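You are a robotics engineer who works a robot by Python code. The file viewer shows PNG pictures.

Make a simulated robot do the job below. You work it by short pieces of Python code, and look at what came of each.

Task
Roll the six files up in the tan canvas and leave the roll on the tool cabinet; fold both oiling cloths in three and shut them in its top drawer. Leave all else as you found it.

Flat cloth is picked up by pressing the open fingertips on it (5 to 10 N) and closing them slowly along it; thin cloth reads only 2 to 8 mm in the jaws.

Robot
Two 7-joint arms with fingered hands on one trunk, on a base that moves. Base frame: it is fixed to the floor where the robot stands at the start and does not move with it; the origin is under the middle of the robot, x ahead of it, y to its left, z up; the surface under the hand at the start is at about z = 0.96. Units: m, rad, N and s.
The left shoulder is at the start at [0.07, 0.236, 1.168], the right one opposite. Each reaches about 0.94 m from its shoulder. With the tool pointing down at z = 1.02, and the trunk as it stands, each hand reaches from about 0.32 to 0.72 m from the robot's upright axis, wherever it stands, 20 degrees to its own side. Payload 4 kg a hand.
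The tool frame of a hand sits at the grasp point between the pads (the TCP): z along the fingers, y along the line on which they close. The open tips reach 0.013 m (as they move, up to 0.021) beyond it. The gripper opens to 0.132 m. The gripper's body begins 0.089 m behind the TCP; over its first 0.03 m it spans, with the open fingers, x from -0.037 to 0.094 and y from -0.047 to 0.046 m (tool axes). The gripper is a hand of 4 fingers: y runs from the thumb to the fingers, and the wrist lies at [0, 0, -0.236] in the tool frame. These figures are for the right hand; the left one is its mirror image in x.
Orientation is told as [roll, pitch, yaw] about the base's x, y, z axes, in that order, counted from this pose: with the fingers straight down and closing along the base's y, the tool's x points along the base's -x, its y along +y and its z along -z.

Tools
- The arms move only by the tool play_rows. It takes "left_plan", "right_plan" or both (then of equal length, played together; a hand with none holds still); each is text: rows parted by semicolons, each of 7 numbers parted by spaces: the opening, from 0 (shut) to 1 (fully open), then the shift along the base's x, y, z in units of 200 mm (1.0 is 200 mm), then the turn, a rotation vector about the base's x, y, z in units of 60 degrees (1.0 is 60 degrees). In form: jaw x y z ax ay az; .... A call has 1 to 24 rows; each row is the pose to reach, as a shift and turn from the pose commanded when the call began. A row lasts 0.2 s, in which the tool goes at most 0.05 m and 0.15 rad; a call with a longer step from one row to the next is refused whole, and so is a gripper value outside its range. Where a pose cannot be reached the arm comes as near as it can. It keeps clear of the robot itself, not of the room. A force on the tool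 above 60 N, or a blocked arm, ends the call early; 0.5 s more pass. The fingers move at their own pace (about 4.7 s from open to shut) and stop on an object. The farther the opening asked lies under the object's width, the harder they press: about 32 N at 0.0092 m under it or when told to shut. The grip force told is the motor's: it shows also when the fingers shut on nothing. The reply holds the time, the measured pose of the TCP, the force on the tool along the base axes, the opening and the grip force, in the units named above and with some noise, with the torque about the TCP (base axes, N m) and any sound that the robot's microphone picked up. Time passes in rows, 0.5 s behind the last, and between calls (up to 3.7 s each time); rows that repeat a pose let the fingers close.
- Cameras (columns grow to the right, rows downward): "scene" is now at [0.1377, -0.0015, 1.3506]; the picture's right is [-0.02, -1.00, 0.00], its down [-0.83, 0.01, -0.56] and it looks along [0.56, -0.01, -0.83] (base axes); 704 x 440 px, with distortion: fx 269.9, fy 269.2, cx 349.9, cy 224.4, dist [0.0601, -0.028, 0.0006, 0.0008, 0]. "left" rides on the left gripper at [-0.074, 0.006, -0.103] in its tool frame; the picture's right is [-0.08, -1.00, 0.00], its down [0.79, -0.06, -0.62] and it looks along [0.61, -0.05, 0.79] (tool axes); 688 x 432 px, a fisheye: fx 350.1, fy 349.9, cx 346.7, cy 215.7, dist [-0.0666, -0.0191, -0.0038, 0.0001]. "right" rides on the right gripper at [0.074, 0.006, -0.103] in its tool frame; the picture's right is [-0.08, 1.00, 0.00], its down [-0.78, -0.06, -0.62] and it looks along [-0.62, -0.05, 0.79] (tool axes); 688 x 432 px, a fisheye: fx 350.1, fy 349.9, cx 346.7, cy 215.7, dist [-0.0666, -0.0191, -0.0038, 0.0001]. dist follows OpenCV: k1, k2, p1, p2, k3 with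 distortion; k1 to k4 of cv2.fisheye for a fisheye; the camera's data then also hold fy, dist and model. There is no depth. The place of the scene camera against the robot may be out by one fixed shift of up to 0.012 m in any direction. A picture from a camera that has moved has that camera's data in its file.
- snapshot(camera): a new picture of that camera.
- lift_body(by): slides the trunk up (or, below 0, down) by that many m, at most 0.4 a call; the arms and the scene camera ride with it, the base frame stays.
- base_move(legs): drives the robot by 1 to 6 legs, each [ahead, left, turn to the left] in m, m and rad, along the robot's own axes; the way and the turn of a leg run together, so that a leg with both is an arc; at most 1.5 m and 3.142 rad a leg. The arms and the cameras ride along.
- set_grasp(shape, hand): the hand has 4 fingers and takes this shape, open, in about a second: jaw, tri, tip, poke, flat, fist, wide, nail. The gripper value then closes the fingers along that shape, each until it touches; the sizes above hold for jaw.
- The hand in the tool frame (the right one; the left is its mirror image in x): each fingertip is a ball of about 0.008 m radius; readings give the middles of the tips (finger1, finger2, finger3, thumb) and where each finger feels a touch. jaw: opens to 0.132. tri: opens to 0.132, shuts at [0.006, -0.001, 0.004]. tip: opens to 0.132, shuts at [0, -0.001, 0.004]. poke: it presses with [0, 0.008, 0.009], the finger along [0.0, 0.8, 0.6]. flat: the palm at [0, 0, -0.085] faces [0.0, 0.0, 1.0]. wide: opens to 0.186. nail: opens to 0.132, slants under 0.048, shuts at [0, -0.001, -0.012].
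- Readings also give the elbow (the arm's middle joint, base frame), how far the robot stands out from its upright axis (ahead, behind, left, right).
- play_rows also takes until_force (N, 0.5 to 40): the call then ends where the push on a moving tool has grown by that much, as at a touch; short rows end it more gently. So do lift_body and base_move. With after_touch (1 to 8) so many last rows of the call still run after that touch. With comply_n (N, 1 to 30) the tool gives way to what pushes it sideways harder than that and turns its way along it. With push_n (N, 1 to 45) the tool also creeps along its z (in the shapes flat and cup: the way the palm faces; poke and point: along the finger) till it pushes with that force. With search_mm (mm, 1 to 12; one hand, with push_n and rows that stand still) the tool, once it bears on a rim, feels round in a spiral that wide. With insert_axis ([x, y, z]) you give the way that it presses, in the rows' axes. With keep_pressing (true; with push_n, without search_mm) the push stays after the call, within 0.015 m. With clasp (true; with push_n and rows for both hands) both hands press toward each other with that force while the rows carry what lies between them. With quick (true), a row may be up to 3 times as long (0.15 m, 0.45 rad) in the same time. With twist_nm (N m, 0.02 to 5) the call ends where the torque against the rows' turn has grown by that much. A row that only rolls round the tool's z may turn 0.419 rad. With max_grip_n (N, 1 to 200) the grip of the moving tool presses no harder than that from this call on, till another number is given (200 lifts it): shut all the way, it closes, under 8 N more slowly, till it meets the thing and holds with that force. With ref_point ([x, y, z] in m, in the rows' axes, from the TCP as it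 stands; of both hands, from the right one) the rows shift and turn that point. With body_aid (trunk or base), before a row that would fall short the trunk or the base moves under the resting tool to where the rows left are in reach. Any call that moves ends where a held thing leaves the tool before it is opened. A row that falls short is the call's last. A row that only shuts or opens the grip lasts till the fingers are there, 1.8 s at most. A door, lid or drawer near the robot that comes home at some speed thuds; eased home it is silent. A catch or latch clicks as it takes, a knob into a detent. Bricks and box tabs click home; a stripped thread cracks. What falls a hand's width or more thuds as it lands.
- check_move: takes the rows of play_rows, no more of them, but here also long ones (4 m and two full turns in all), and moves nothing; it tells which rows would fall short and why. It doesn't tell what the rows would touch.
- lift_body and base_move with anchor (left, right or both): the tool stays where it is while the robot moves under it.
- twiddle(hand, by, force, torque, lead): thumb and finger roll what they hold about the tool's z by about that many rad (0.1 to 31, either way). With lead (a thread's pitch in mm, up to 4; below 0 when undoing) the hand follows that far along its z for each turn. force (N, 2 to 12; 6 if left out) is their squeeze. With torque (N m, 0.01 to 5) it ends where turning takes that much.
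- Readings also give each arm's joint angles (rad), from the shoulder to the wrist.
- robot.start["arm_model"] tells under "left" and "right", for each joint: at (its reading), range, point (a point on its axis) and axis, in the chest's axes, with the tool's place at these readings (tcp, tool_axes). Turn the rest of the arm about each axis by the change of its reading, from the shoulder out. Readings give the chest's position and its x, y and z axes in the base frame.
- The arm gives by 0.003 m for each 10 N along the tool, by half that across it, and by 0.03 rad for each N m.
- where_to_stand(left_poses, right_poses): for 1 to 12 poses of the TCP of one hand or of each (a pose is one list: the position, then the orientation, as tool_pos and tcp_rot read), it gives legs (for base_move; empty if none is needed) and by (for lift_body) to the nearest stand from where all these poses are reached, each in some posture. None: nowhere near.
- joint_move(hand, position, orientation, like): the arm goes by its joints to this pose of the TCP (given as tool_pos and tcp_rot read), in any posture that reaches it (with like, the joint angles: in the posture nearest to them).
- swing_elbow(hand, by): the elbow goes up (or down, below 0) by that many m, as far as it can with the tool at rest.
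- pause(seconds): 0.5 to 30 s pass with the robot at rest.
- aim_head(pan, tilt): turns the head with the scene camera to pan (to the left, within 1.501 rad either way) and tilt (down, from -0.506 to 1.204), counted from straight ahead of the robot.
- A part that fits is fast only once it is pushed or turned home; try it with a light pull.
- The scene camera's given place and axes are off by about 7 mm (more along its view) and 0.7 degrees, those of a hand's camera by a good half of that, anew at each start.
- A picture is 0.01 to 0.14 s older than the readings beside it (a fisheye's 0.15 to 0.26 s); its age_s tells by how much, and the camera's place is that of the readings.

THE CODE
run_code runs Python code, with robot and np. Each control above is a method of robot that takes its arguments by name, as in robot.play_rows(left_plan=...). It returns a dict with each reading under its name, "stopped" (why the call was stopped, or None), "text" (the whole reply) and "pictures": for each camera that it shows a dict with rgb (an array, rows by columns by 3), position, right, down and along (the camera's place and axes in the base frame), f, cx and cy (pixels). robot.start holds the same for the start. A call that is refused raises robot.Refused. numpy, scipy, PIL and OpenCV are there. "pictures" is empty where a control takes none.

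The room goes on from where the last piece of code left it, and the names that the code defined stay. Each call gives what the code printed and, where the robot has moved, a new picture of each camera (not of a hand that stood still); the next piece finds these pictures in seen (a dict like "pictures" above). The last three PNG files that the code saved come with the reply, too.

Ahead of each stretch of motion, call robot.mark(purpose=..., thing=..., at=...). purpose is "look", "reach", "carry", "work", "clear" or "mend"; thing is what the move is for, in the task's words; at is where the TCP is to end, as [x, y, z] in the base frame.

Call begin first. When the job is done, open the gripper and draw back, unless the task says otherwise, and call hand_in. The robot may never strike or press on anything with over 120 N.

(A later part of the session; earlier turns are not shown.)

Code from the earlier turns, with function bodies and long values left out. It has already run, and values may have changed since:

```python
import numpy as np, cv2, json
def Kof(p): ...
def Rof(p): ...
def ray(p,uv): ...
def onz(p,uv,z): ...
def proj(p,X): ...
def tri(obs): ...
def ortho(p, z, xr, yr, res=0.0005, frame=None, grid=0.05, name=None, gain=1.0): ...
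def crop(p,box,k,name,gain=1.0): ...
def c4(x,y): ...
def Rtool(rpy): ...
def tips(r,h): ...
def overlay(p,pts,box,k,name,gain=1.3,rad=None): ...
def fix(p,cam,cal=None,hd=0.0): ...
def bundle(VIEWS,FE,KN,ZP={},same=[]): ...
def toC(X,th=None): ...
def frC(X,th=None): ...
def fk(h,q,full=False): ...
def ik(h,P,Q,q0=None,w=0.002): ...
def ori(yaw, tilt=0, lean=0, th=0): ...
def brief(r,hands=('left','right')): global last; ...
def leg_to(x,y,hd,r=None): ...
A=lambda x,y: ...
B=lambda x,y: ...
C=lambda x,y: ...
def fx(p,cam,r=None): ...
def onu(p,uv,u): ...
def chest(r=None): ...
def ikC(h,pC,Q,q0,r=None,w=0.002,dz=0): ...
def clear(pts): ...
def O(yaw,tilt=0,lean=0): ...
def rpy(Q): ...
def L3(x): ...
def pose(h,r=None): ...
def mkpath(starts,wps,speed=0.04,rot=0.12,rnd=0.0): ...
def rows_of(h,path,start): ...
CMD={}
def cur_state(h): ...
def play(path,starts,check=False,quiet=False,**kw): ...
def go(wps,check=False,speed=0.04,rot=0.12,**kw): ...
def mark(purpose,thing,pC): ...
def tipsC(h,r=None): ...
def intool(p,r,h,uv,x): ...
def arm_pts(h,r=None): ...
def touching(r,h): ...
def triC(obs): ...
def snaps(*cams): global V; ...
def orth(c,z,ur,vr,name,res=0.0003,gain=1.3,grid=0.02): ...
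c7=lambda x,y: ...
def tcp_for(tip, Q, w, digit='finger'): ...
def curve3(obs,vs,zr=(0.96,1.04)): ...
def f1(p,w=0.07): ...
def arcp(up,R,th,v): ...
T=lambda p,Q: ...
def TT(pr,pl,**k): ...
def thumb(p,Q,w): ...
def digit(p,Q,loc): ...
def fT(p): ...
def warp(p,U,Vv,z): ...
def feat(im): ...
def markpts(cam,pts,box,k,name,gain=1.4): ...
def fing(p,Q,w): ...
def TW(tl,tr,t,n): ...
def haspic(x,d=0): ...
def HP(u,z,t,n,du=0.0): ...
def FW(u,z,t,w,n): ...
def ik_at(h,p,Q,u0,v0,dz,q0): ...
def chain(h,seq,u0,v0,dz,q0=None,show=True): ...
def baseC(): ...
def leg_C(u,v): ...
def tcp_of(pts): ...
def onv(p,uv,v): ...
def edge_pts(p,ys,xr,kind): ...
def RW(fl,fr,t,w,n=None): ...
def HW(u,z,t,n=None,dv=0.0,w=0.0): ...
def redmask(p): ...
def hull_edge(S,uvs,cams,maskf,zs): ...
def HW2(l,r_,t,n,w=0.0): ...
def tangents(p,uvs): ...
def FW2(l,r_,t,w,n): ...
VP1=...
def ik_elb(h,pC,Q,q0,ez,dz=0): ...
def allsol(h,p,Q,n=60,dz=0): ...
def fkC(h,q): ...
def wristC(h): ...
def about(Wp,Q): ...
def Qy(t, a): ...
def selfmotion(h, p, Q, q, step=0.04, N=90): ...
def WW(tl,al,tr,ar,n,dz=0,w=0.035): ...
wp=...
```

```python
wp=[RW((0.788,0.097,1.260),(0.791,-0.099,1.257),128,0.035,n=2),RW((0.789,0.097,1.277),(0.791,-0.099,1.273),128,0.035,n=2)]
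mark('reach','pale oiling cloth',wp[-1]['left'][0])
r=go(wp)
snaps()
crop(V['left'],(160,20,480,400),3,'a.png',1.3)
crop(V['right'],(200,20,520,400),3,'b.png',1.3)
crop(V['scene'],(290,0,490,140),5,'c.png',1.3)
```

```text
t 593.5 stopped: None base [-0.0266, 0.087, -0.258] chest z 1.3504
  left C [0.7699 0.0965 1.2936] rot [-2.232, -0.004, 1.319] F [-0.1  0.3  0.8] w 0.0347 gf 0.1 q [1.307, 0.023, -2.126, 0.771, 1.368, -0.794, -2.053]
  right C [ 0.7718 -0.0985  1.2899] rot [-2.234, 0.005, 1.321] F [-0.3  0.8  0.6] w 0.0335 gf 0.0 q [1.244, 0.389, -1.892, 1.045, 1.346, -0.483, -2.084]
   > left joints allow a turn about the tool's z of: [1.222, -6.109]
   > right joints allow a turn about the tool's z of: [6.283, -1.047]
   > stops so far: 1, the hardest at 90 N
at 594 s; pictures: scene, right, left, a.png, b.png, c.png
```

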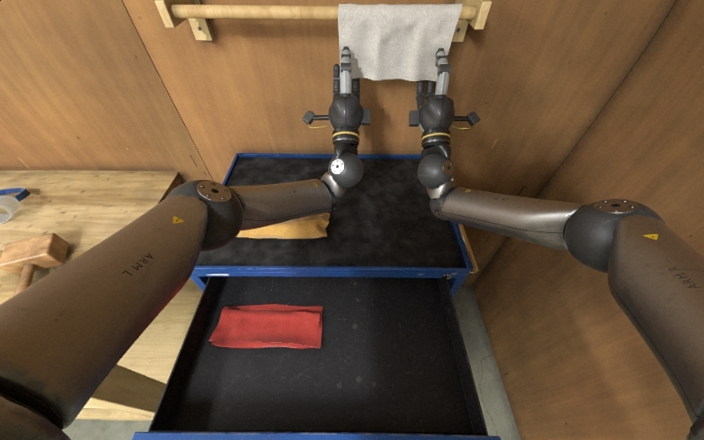

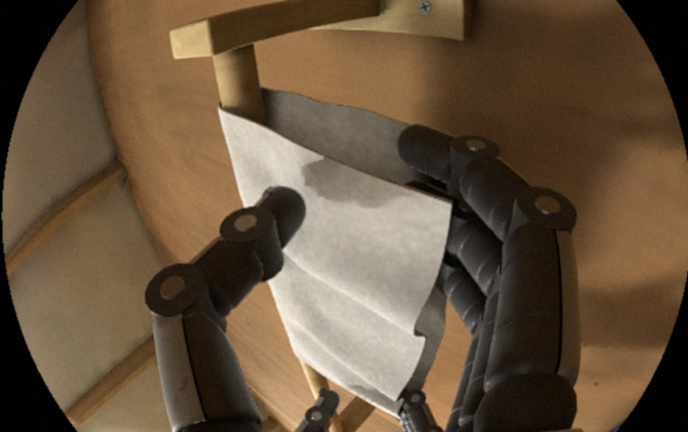

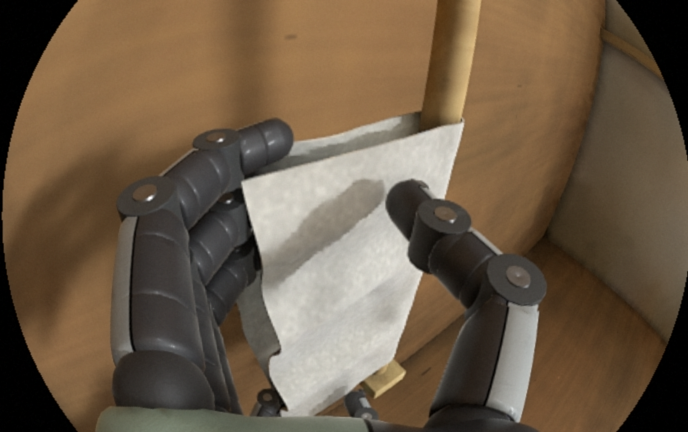

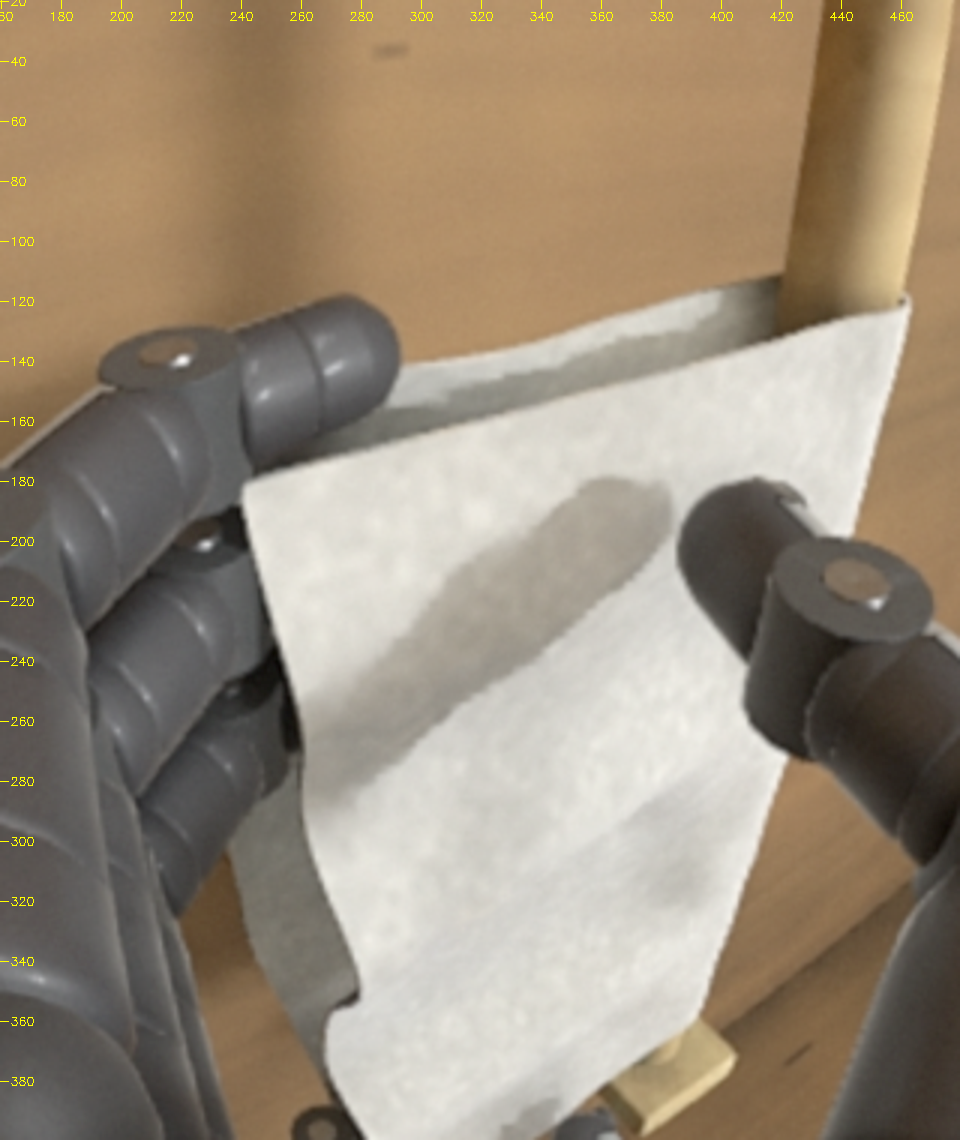

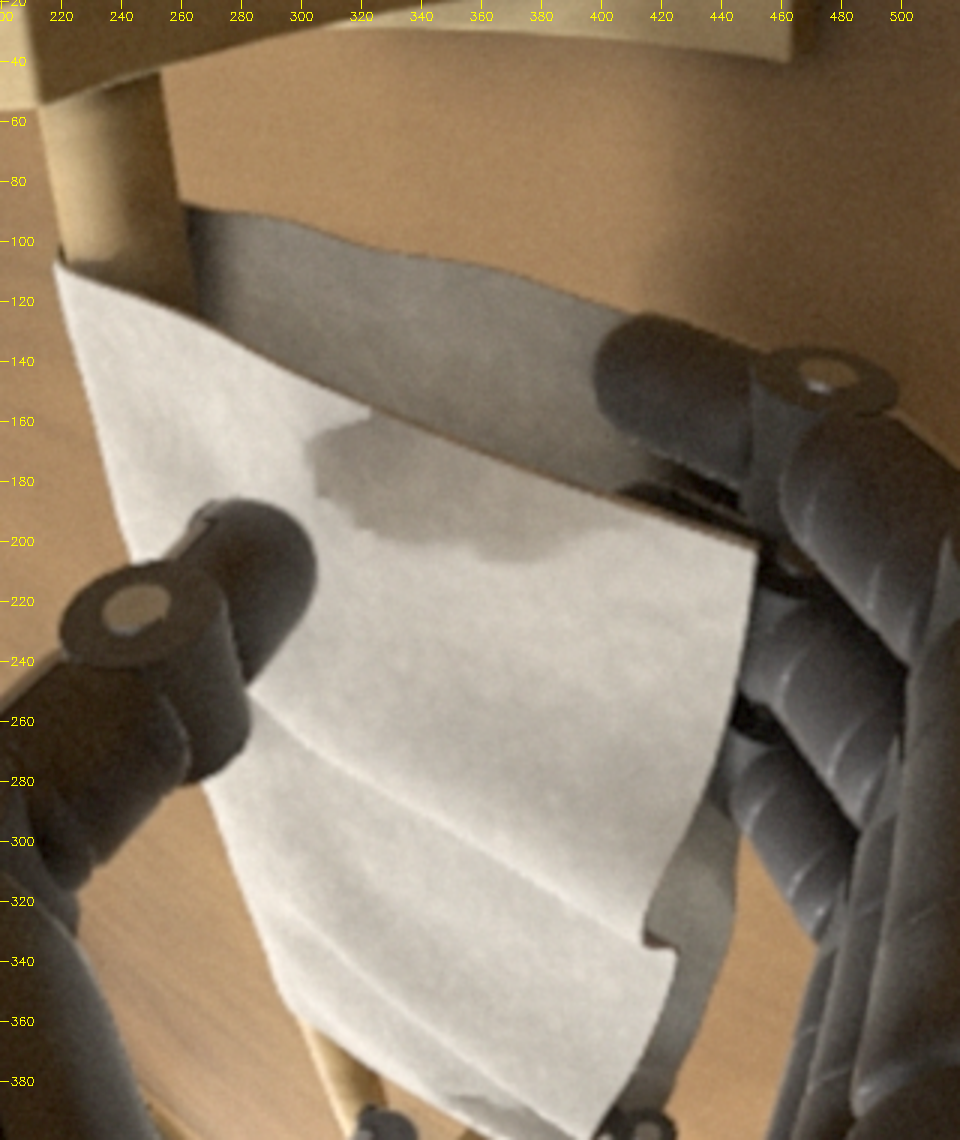

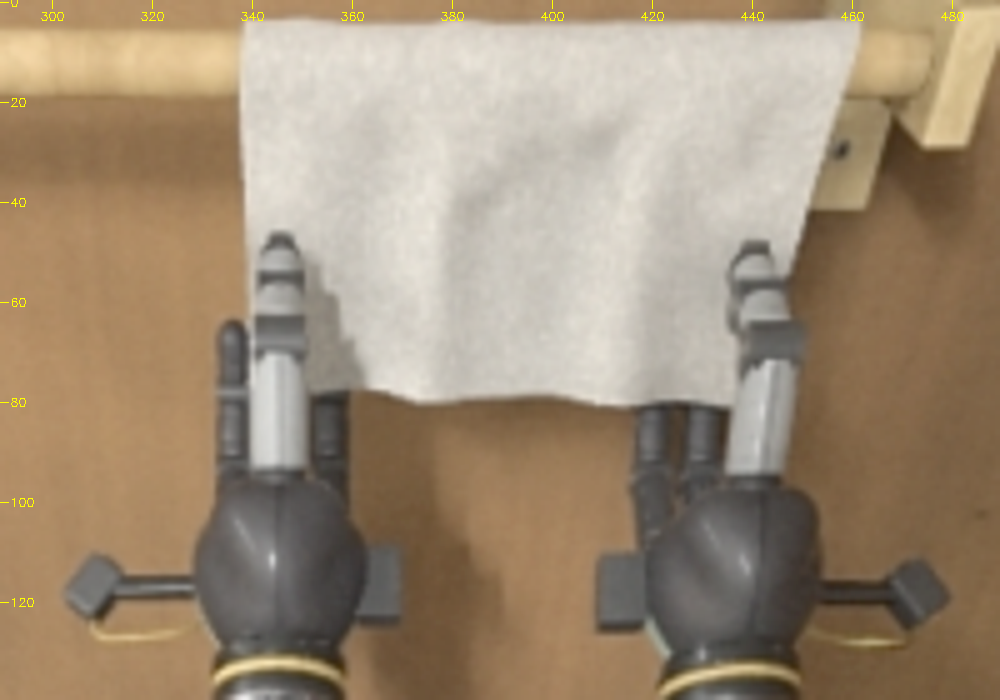

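```python
fl,fr=(0.789,0.097,1.277),(0.791,-0.099,1.273)
wp=[RW(fl,fr,128,0.017,n=4),RW(fl,fr,128,0.0,n=4),RW(fl,fr,128,0.0,n=4)]
mark('reach','pale oiling cloth',wp[-1]['left'][0])
r=go(wp,max_grip_n=9)
snaps()
crop(V['left'],(160,60,480,360),3,'a.png',1.3)
crop(V['right'],(200,60,520,360),3,'b.png',1.3)
```

```text
t 596.6 stopped: None base [-0.0266, 0.087, -0.258] chest z 1.3514
  left C [0.7808 0.0968 1.2803] rot [-2.232, -0.004, 1.319] F [-0.1  0.4  1. ] w 0.0 gf 9.0 q [1.262, -0.019, -2.114, 0.642, 1.314, -0.757, -1.965]
  right C [ 0.7818 -0.0983  1.2765] rot [-2.234, 0.005, 1.321] F [-0.2  0.9  0.8] w 0.0 gf 8.8 q [1.185, 0.349, -1.813, 0.948, 1.307, -0.407, -2.053]
   > left_mean force: [0.07, 0.32, 0.95]
   > right_mean force: [-0.08, 0.92, 0.57]
   > left joints allow a turn about the tool's z of: [1.222, -6.109]
   > right joints allow a turn about the tool's z of: [6.283, -1.222]
   > stops so far: 1, the hardest at 90 N
at 597 s; pictures: scene, right, left, a.png, b.png
```

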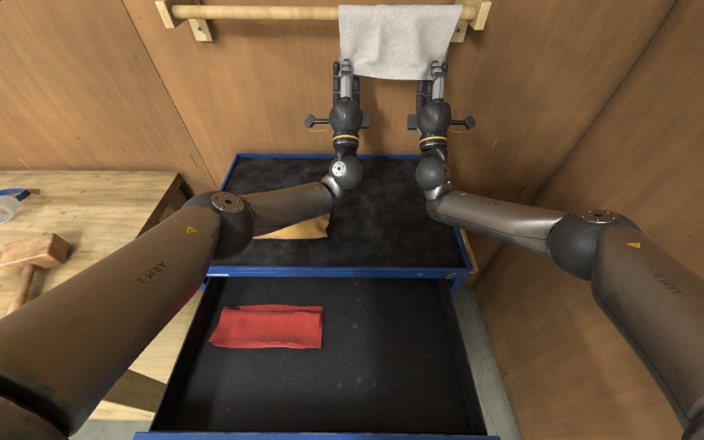

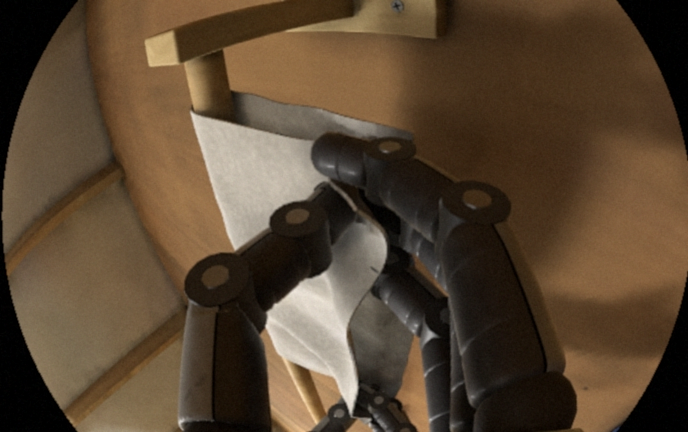

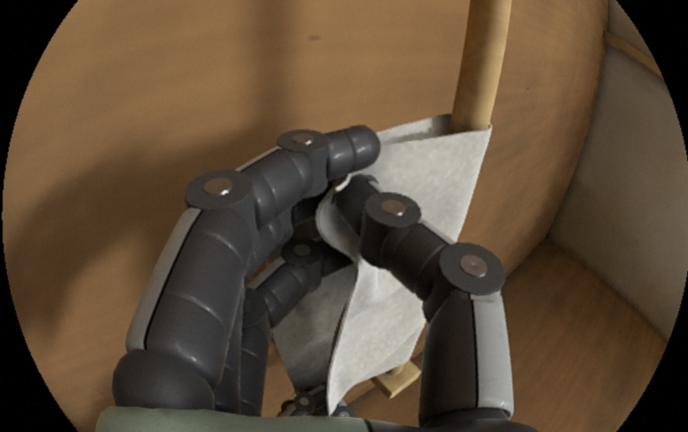

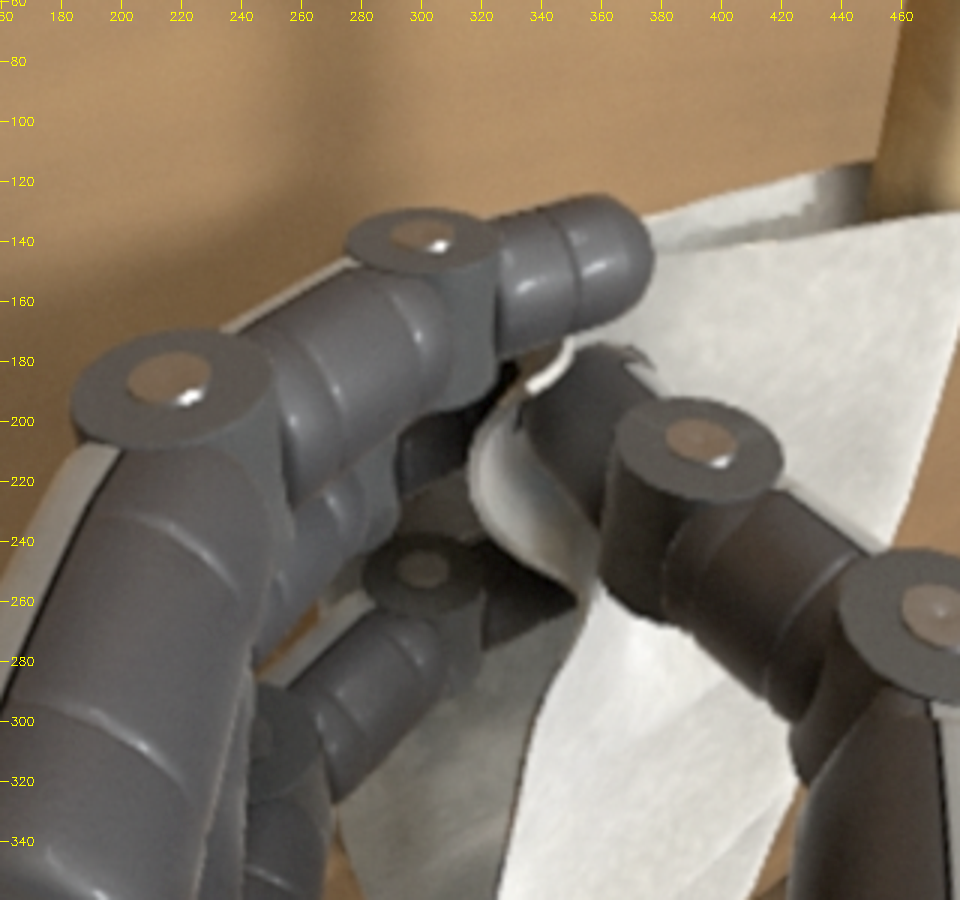

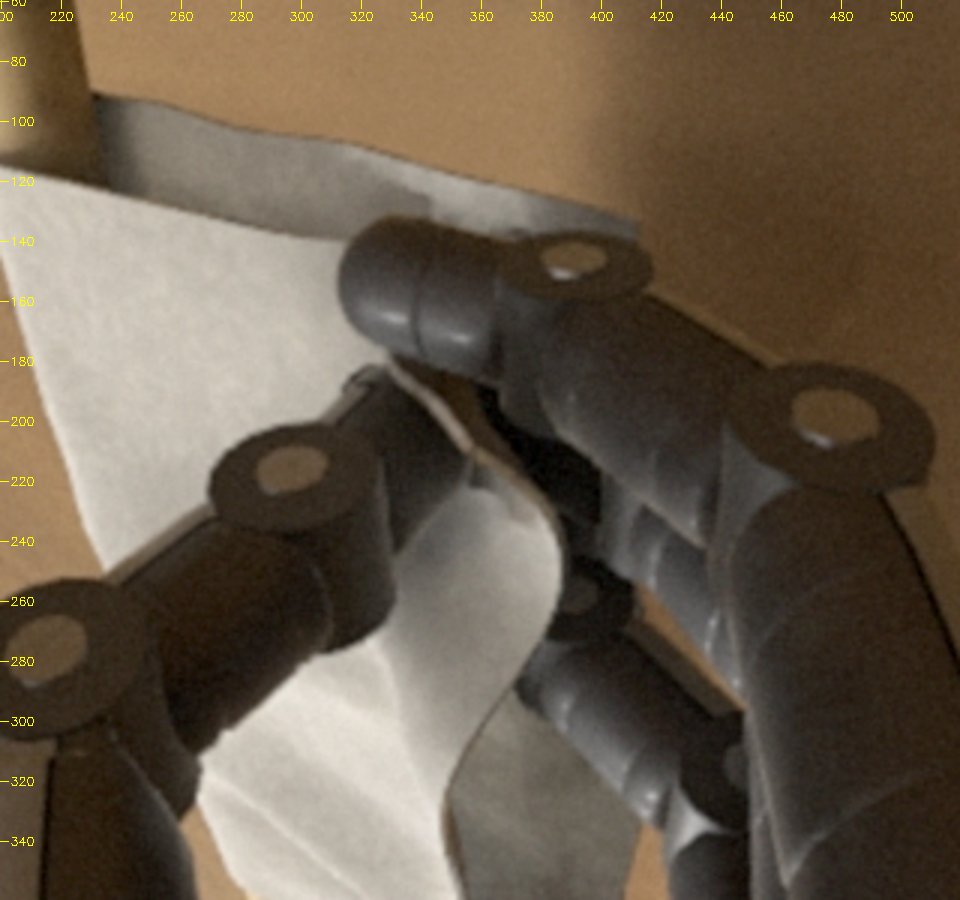

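```python
vl,vr=0.097,-0.099
wp=[HW(0.745,1.295,126,2),HW(0.705,1.345,117,2,dv=0.002),HW(0.69,1.42,106,3,dv=0.003),HW(0.69,1.49,98,3,dv=0.004),HW(0.675,1.56,92,3,dv=0.004),HW(0.65,1.59,90,2,dv=0.004)]
r=go(wp,check=True)
if 'every row is in reach' in r['text']:
    mark('carry','pale oiling cloth',wp[-1]['left'][0])
    r=go(wp)
    snaps()
    print(last['head pan, tilt'])
```

```text
15 rows; every row is in reach
left fingertips at the last pose, as now bent (base frame): [[0.664, -0.041, 1.595], [0.663, -0.065, 1.581], [0.652, -0.086, 1.594], [0.66, -0.064, 1.597]]
right fingertips at the last pose, as now bent (base frame): [[0.602, -0.283, 1.594], [0.611, -0.262, 1.58], [0.613, -0.239, 1.594], [0.608, -0.261, 1.596]]
t 600.5 stopped: None base [-0.0266, 0.0871, -0.258] chest z 1.35
  left C [0.65   0.1012 1.5898] rot [-1.574, 0.0, 1.318] F [ 0.1 -0.4  1.1] w 0.0 gf 8.8 q [1.433, 0.143, -0.778, 1.758, 0.297, -1.557, -2.649]
  right C [ 0.6522 -0.1018  1.5897] rot [-1.576, -0.004, 1.327] F [-0.5  1.4  0.4] w 0.0 gf 9.3 q [1.365, 0.138, -0.079, 1.784, -1.447, -1.44, -1.585]
   > left joints allow a turn about the tool's z of: [1.92, -6.283]
   > right joints allow a turn about the tool's z of: [6.283, -1.396]
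   > stops so far: 1, the hardest at 90 N
[0.0, 0.852]
at 601 s; pictures: scene, right, left
```

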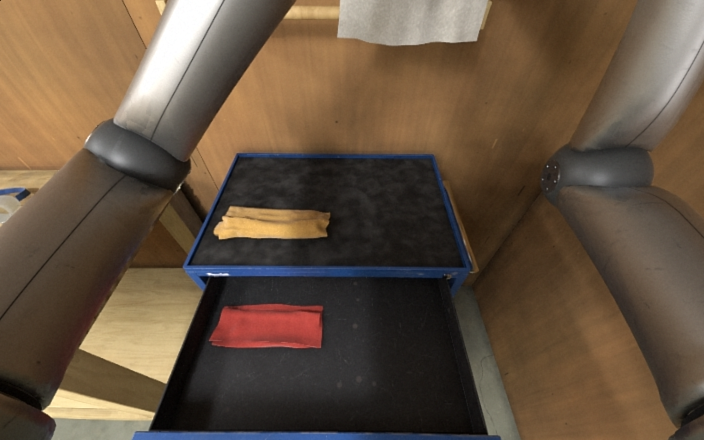

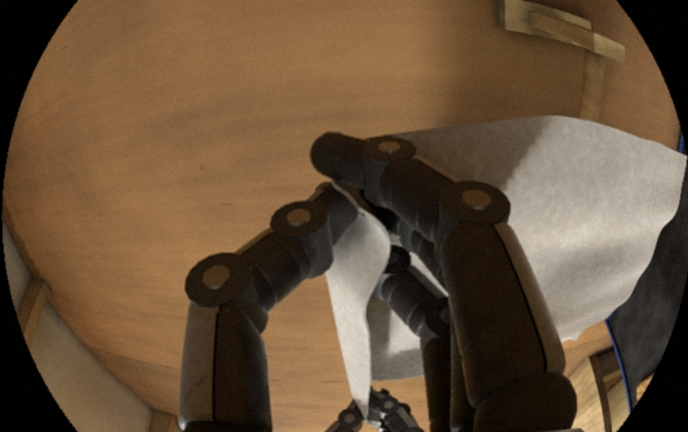

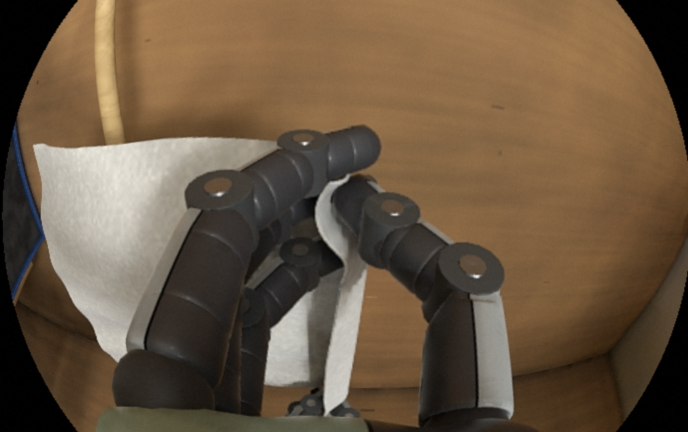

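```python
leg=leg_C(-0.177,0.08); print(leg)
mark('carry','pale oiling cloth',pose('left')[0]+np.array([-0.13,0,0]))
r=robot.base_move(legs=[leg]); brief(r); CMD.clear(); print(baseC())
vl,vr=0.096,-0.106
wp=[HW(0.47,1.45,86,4),HW(0.405,1.29,78,5),HW(0.375,1.16,68,4),HW(0.372,1.135,64,2)]
r=go(wp,check=True)
for h in('left','right'):
    q=np.array(last[h+'_joint angles'])
    for w_ in wp:
        q,e,er,pts=ikC(h,w_[h][0],w_[h][1],q); print(h,'e %.3f %.3f'%(e,er),q.round(2),pts[3].round(2),pts[4].round(2),pts[5].round(2))
```

```text
[-0.12968140894806834, 0.0016766783185697108, 0.007940175215125578]
t 603.1 stopped: None base [-0.1478, 0.1162, -0.247] chest z 1.3501
  left C [0.5208 0.1105 1.5913] rot [-1.576, 0.0, 1.33] F [-0.4 -0.1  1.5] w 0.0 gf 9.4 q [1.433, 0.143, -0.778, 1.756, 0.297, -1.553, -2.649]
  right C [ 0.5246 -0.0928  1.5912] rot [-1.578, -0.004, 1.333] F [-0.1  2.1  0.6] w 0.0 gf 8.8 q [1.367, 0.141, -0.086, 1.782, -1.44, -1.442, -1.585]
   > stops so far: 1, the hardest at 90 N
(np.float64(-0.17195814364550344), np.float64(0.07601103100203552), np.float64(0.003059824784874321))
15 rows; every row is in reach
left fingertips at the last pose, as now bent (base frame): [[0.396, 0.021, 1.137], [0.388, -0.001, 1.121], [0.384, -0.023, 1.136], [0.392, -0.002, 1.138]]
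right fingertips at the last pose, as now bent (base frame): [[0.333, -0.219, 1.137], [0.336, -0.196, 1.122], [0.344, -0.174, 1.136], [0.34, -0.197, 1.137]]
left e 0.000 0.000 [ 1.37  0.35 -1.12  2.05  0.33 -1.68 -2.33] [0.23 0.41 1.3 ] [0.24 0.15 1.41] [0.23 0.1  1.47]
left e 0.000 0.000 [ 1.37  0.48 -1.49  2.27  0.22 -1.8  -1.86] [0.21 0.45 1.29] [0.19 0.17 1.31] [0.17 0.1  1.34]
left e 0.000 0.000 [ 1.29  0.49 -1.7   2.27  0.2  -1.77 -1.66] [0.2  0.45 1.26] [0.17 0.17 1.24] [0.16 0.1  1.25]
left e 0.000 0.000 [ 1.2   0.49 -1.66  2.25  0.24 -1.76 -1.73] [0.19 0.45 1.23] [0.17 0.17 1.22] [0.16 0.1  1.24]
right e 0.000 0.000 [ 0.91 -0.21  0.24  2.2  -1.41 -1.61 -2.05] [ 0.19 -0.09  1.17] [ 0.23 -0.18  1.43] [ 0.23 -0.11  1.47]
right e 0.000 0.000 [ 0.45 -0.18  0.22  2.49 -1.45 -1.51 -1.97] [ 0.07 -0.1   1.05] [ 0.16 -0.18  1.31] [ 0.17 -0.11  1.34]
right e 0.000 0.002 [ 0.36  0.51 -0.25  2.49 -1.45 -1.44 -1.14] [ 0.03 -0.32  1.07] [ 0.16 -0.18  1.28] [ 0.16 -0.11  1.25]
right e 0.000 0.000 [ 0.29  0.47 -0.21  2.46 -1.42 -1.43 -1.23] [ 0.02 -0.31  1.06] [ 0.16 -0.18  1.27] [ 0.16 -0.11  1.24]
at 603 s; pictures: scene, right, left
```

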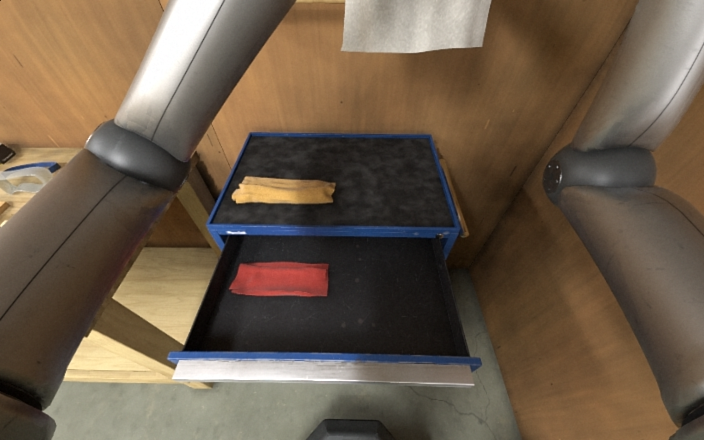

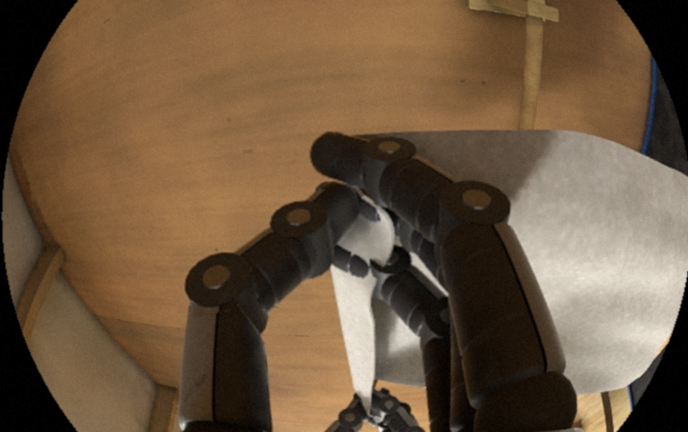

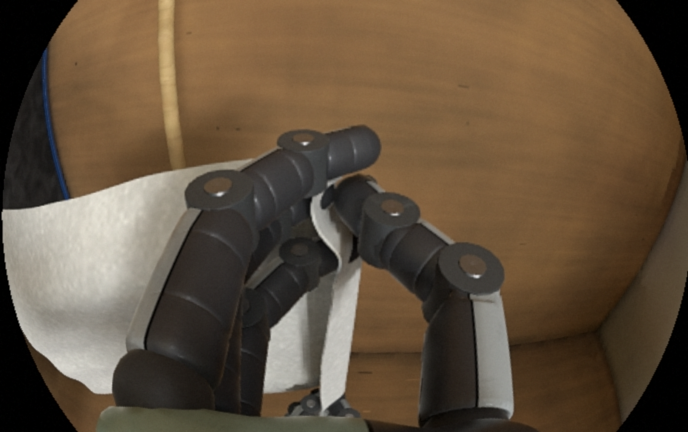

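```python
snaps('scene')
orth('scene',0.853,(0.05,0.50),(-0.25,0.50),'a.png',0.00075,1.5)
full=[HW(0.47,1.45,86,2),HW(0.405,1.29,78,3),HW(0.375,1.16,68,3),HW(0.372,1.135,64,1),HW(0.385,1.10,61,1),HW(0.382,1.08,59,1),HW(0.352,1.062,57,1),HW(0.297,1.004,50,2),HW(0.33,0.97,46,1),HW(0.377,0.91,41,2),HW(0.333,0.887,33,2)]
r=go(full,check=True)
print(toC(onz(V['scene'],[(329,264),(327,296),(241,263),(231,293),(436,238),(469,355),(226,238),(187,350)],0.853)))
```

```text
25 rows; every row is in reach
left fingertips at the last pose, as now bent (base frame): [[0.359, 0.031, 0.886], [0.344, 0.011, 0.874], [0.347, -0.014, 0.886], [0.356, 0.008, 0.886]]
right fingertips at the last pose, as now bent (base frame): [[0.296, -0.209, 0.886], [0.293, -0.185, 0.875], [0.307, -0.165, 0.885], [0.303, -0.187, 0.885]]
[[ 0.3969  0.1544  0.853 ]
 [ 0.2975  0.1526  0.853 ]
 [ 0.3959  0.4097  0.853 ]
 [ 0.3023  0.4094  0.853 ]
 [ 0.5    -0.1741  0.853 ]
 [ 0.1625 -0.1848  0.853 ]
 [ 0.4859  0.4816  0.853 ]
 [ 0.1603  0.4657  0.853 ]]
at 608 s; pictures: scene, a.png
```

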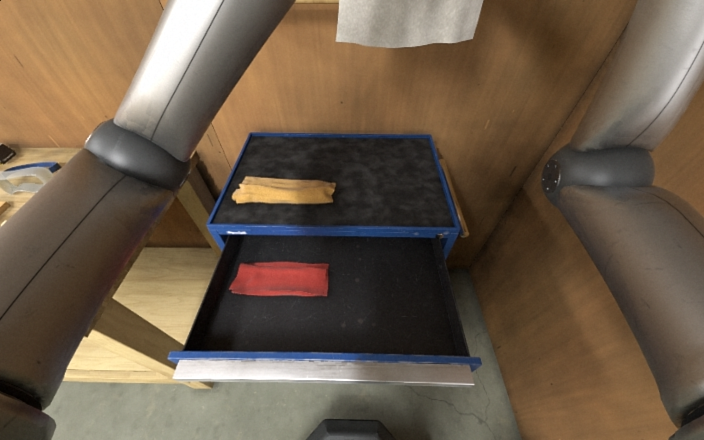

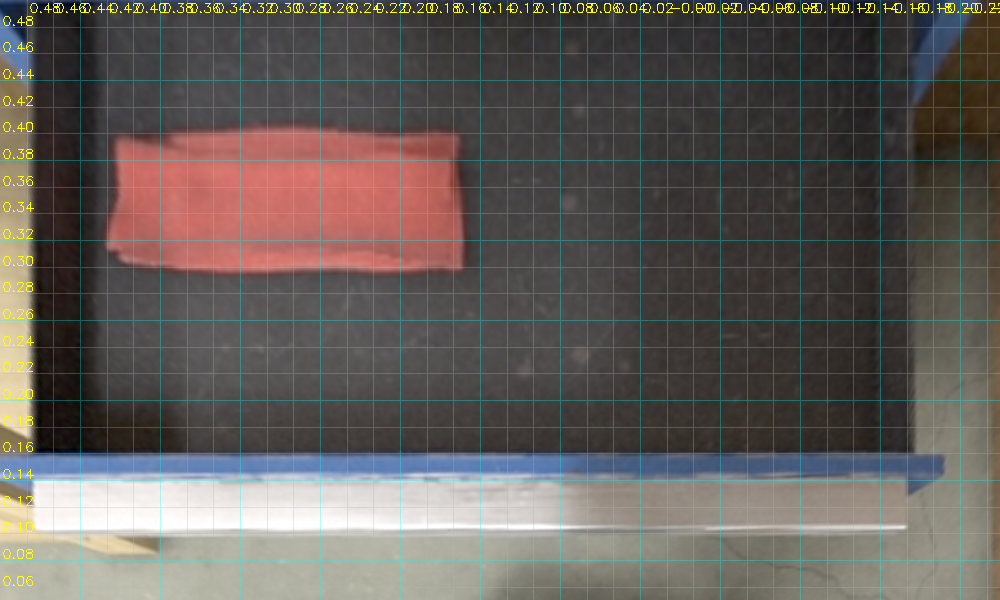

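```python
vl,vr=0.096,-0.106
wp=[HW(0.47,1.45,86,5),HW(0.405,1.29,78,6),HW(0.375,1.16,68,6),HW(0.372,1.135,64,3)]
r=go(wp,check=True)
if 'every row is in reach' in r['text']:
    mark('carry','pale oiling cloth',wp[-1]['left'][0])
    r=go(wp)
    snaps()
    crop(V['scene'],(280,140,520,380),4,'a.png',1.4)
```

```text
20 rows; every row is in reach
left fingertips at the last pose, as now bent (base frame): [[0.396, 0.021, 1.137], [0.388, -0.001, 1.121], [0.384, -0.023, 1.136], [0.392, -0.002, 1.138]]
right fingertips at the last pose, as now bent (base frame): [[0.333, -0.219, 1.137], [0.336, -0.196, 1.122], [0.344, -0.174, 1.136], [0.34, -0.197, 1.137]]
t 612.8 stopped: None base [-0.1475, 0.116, -0.247] chest z 1.3506
  left C [0.3726 0.0957 1.1338] rot [-1.112, -0.002, 1.32] F [ 0.  -0.5  0.7] w 0.0 gf 9.2 q [1.243, 0.487, -1.714, 2.26, 0.314, -1.766, -1.758]
  right C [ 0.3717 -0.1072  1.1334] rot [-1.114, 0.002, 1.32] F [-0.1  0.9  0.8] w 0.0 gf 9.1 q [0.274, 0.513, -0.237, 2.477, -1.304, -1.428, -1.297]
   > left joints allow a turn about the tool's z of: [1.396, -5.061]
   > right joints allow a turn about the tool's z of: [4.887, -1.745]
   > stops so far: 1, the hardest at 90 N
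at 613 s; pictures: scene, right, left, a.png
```

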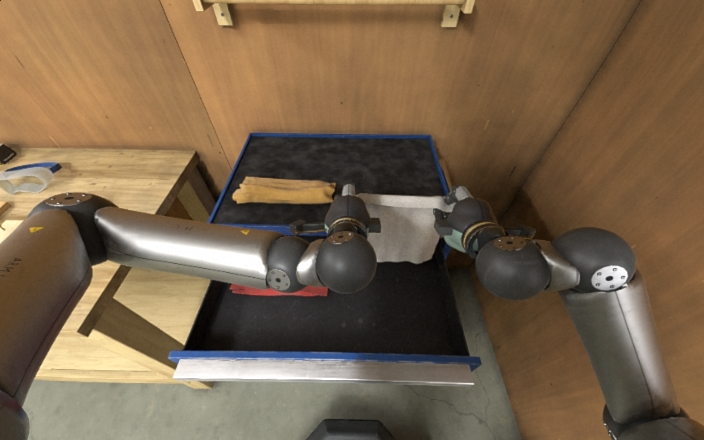

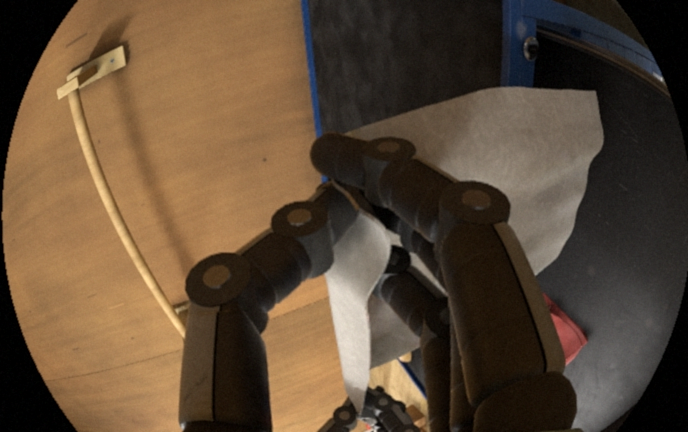

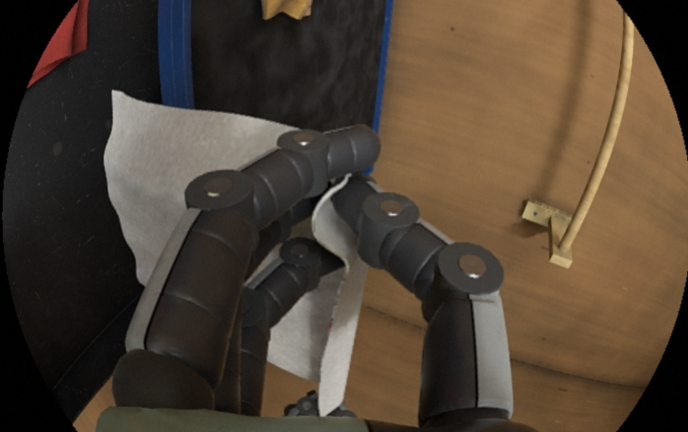

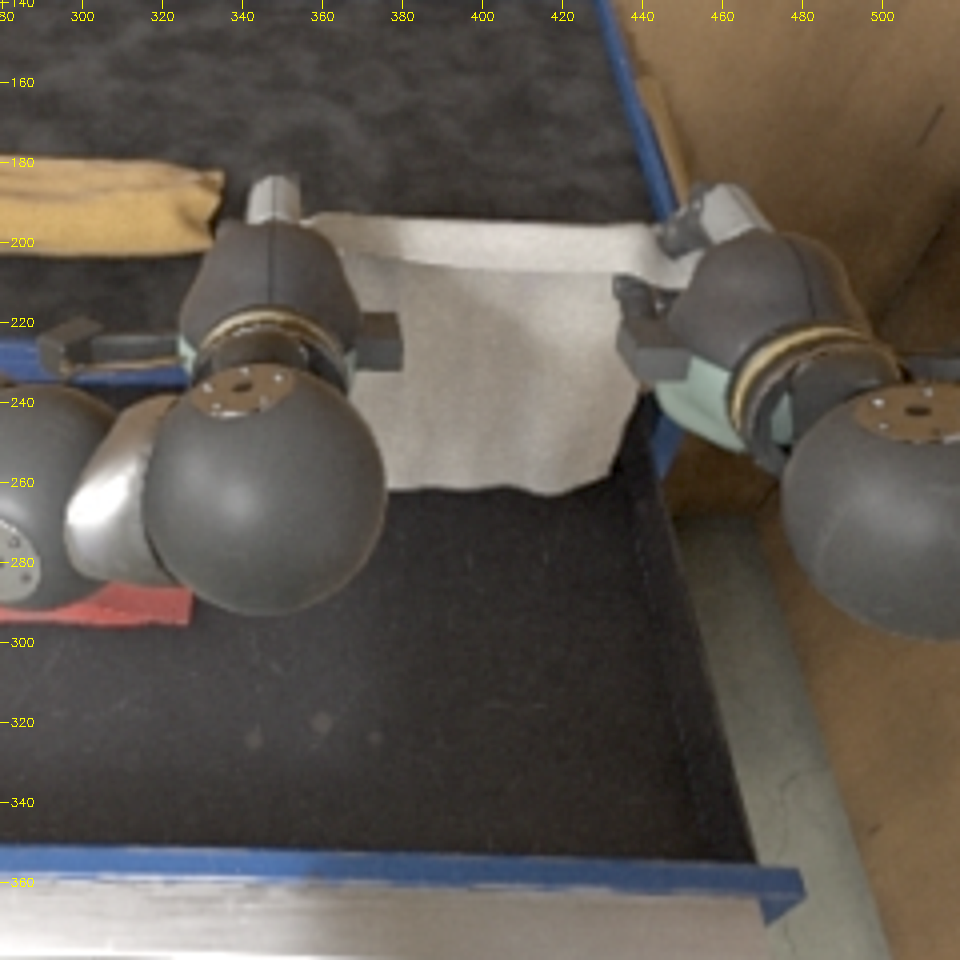

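```python
VA=V
snaps()
crop(V['scene'],(360,200,480,290),8,'a.png',1.4)
crop(V['right'],(480,60,660,330),4,'b.png',1.6)
crop(V['left'],(50,50,230,320),4,'c.png',1.4)
```

```text
at 614 s; pictures: a.png, b.png, c.png
```

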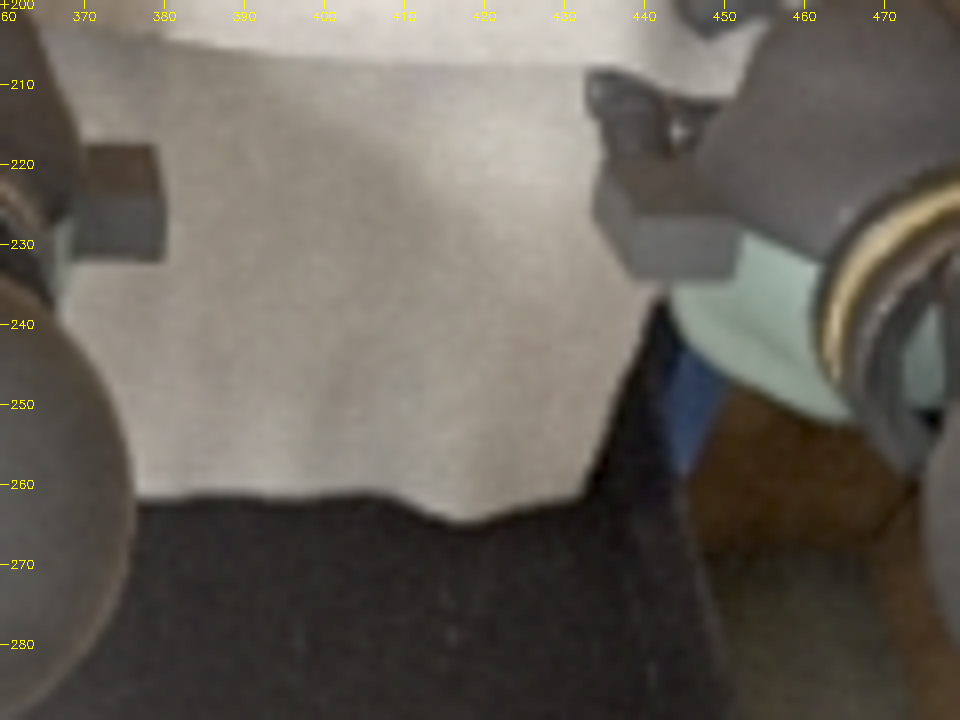

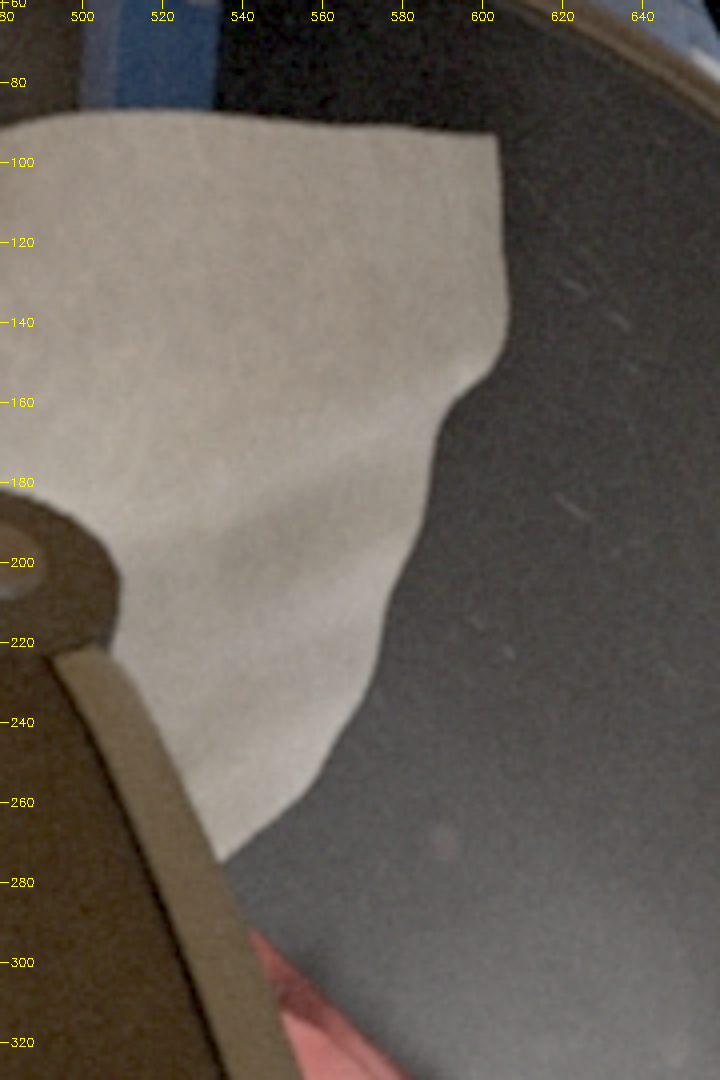

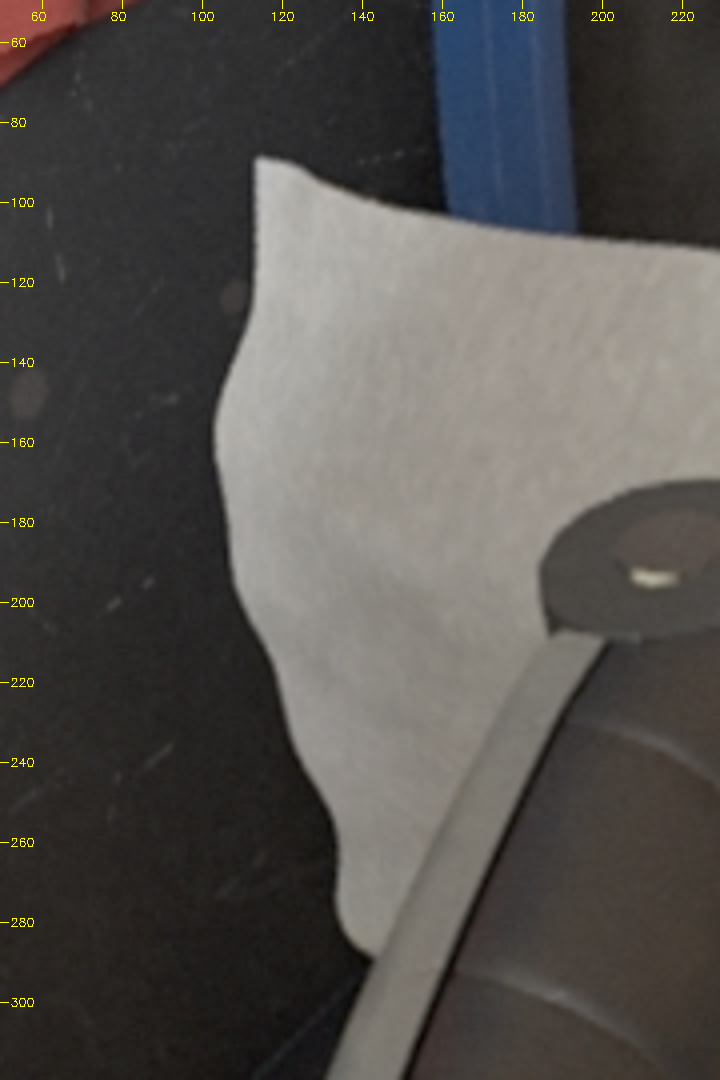

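```python
print('R corner',triC([(V['scene'],(432.5,261.5)),(V['right'],(603,92.5))]))
print('bump',triC([(V['scene'],(417,264.5)),(V['right'],(606,142)),(V['left'],(133,275))]))
for z in (0.88,0.885,0.89,0.895):
    print(z,toC(onz(V['left'],[(113,88.5),(103,160),(118,215)],z)).round(3).tolist(), toC(onz(V['scene'],[(378,261.5),(395,261.5)],z)).round(3).tolist())
```

```text
R corner (array([ 0.3781, -0.1305,  0.9055]), [0.0007, 0.0007])
bump (array([ 0.3702, -0.0883,  0.8976]), [0.0026, 0.0019, 0.0013])
0.88 [[0.414, 0.103, 0.88], [0.388, 0.04, 0.88], [0.387, -0.024, 0.88]] [[0.391, 0.014, 0.88], [0.392, -0.034, 0.88]]
0.885 [[0.412, 0.104, 0.885], [0.387, 0.042, 0.885], [0.385, -0.02, 0.885]] [[0.388, 0.014, 0.885], [0.389, -0.033, 0.885]]
0.89 [[0.41, 0.105, 0.89], [0.385, 0.045, 0.89], [0.383, -0.017, 0.89]] [[0.385, 0.015, 0.89], [0.386, -0.032, 0.89]]
0.895 [[0.407, 0.106, 0.895], [0.383, 0.047, 0.895], [0.381, -0.014, 0.895]] [[0.382, 0.016, 0.895], [0.383, -0.031, 0.895]]
at 614 s; pictures: none, as the robot has not moved
```

```python
wp=[HW(0.385,1.10,61,3),HW(0.382,1.080,59,2),HW(0.352,1.062,57,3),HW(0.297,1.004,50,6)]
r=go(wp,check=True)
if 'every row is in reach' in r['text']:
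    mark('work','pale oiling cloth (fold in three)',wp[-1]['left'][0])
    r=go(wp)
    snaps()
    crop(V['right'],(340,20,660,400),3,'a.png',1.6)
    crop(V['left'],(40,20,360,400),3,'b.png',1.4)
    crop(V['scene'],(300,200,500,340),5,'c.png',1.4)
```

```text
14 rows; every row is in reach
left fingertips at the last pose, as now bent (base frame): [[0.324, 0.04, 1.005], [0.313, 0.019, 0.99], [0.312, -0.005, 1.004], [0.32, 0.017, 1.006]]
right fingertips at the last pose, as now bent (base frame): [[0.261, -0.2, 1.004], [0.261, -0.177, 0.991], [0.272, -0.156, 1.003], [0.268, -0.179, 1.004]]
t 617.6 stopped: None base [-0.1475, 0.116, -0.247] chest z 1.3502
  left C [0.2987 0.0954 1.003 ] rot [-0.873, -0.003, 1.319] F [0.3 0.1 1. ] w 0.0 gf 8.6 q [1.073, 0.466, -1.862, 2.236, 0.361, -1.744, -1.672]
  right C [ 0.2968 -0.1064  1.0023] rot [-0.871, 0.0, 1.323] F [0.4 0.6 0.7] w 0.0 gf 8.7 q [0.602, 0.918, -1.033, 2.447, -1.22, -1.4, -0.674]
   > left joints allow a turn about the tool's z of: [1.571, -5.061]
   > right joints allow a turn about the tool's z of: [5.236, -2.443]
   > stops so far: 1, the hardest at 90 N
at 618 s; pictures: scene, right, left, a.png, b.png, c.png
```

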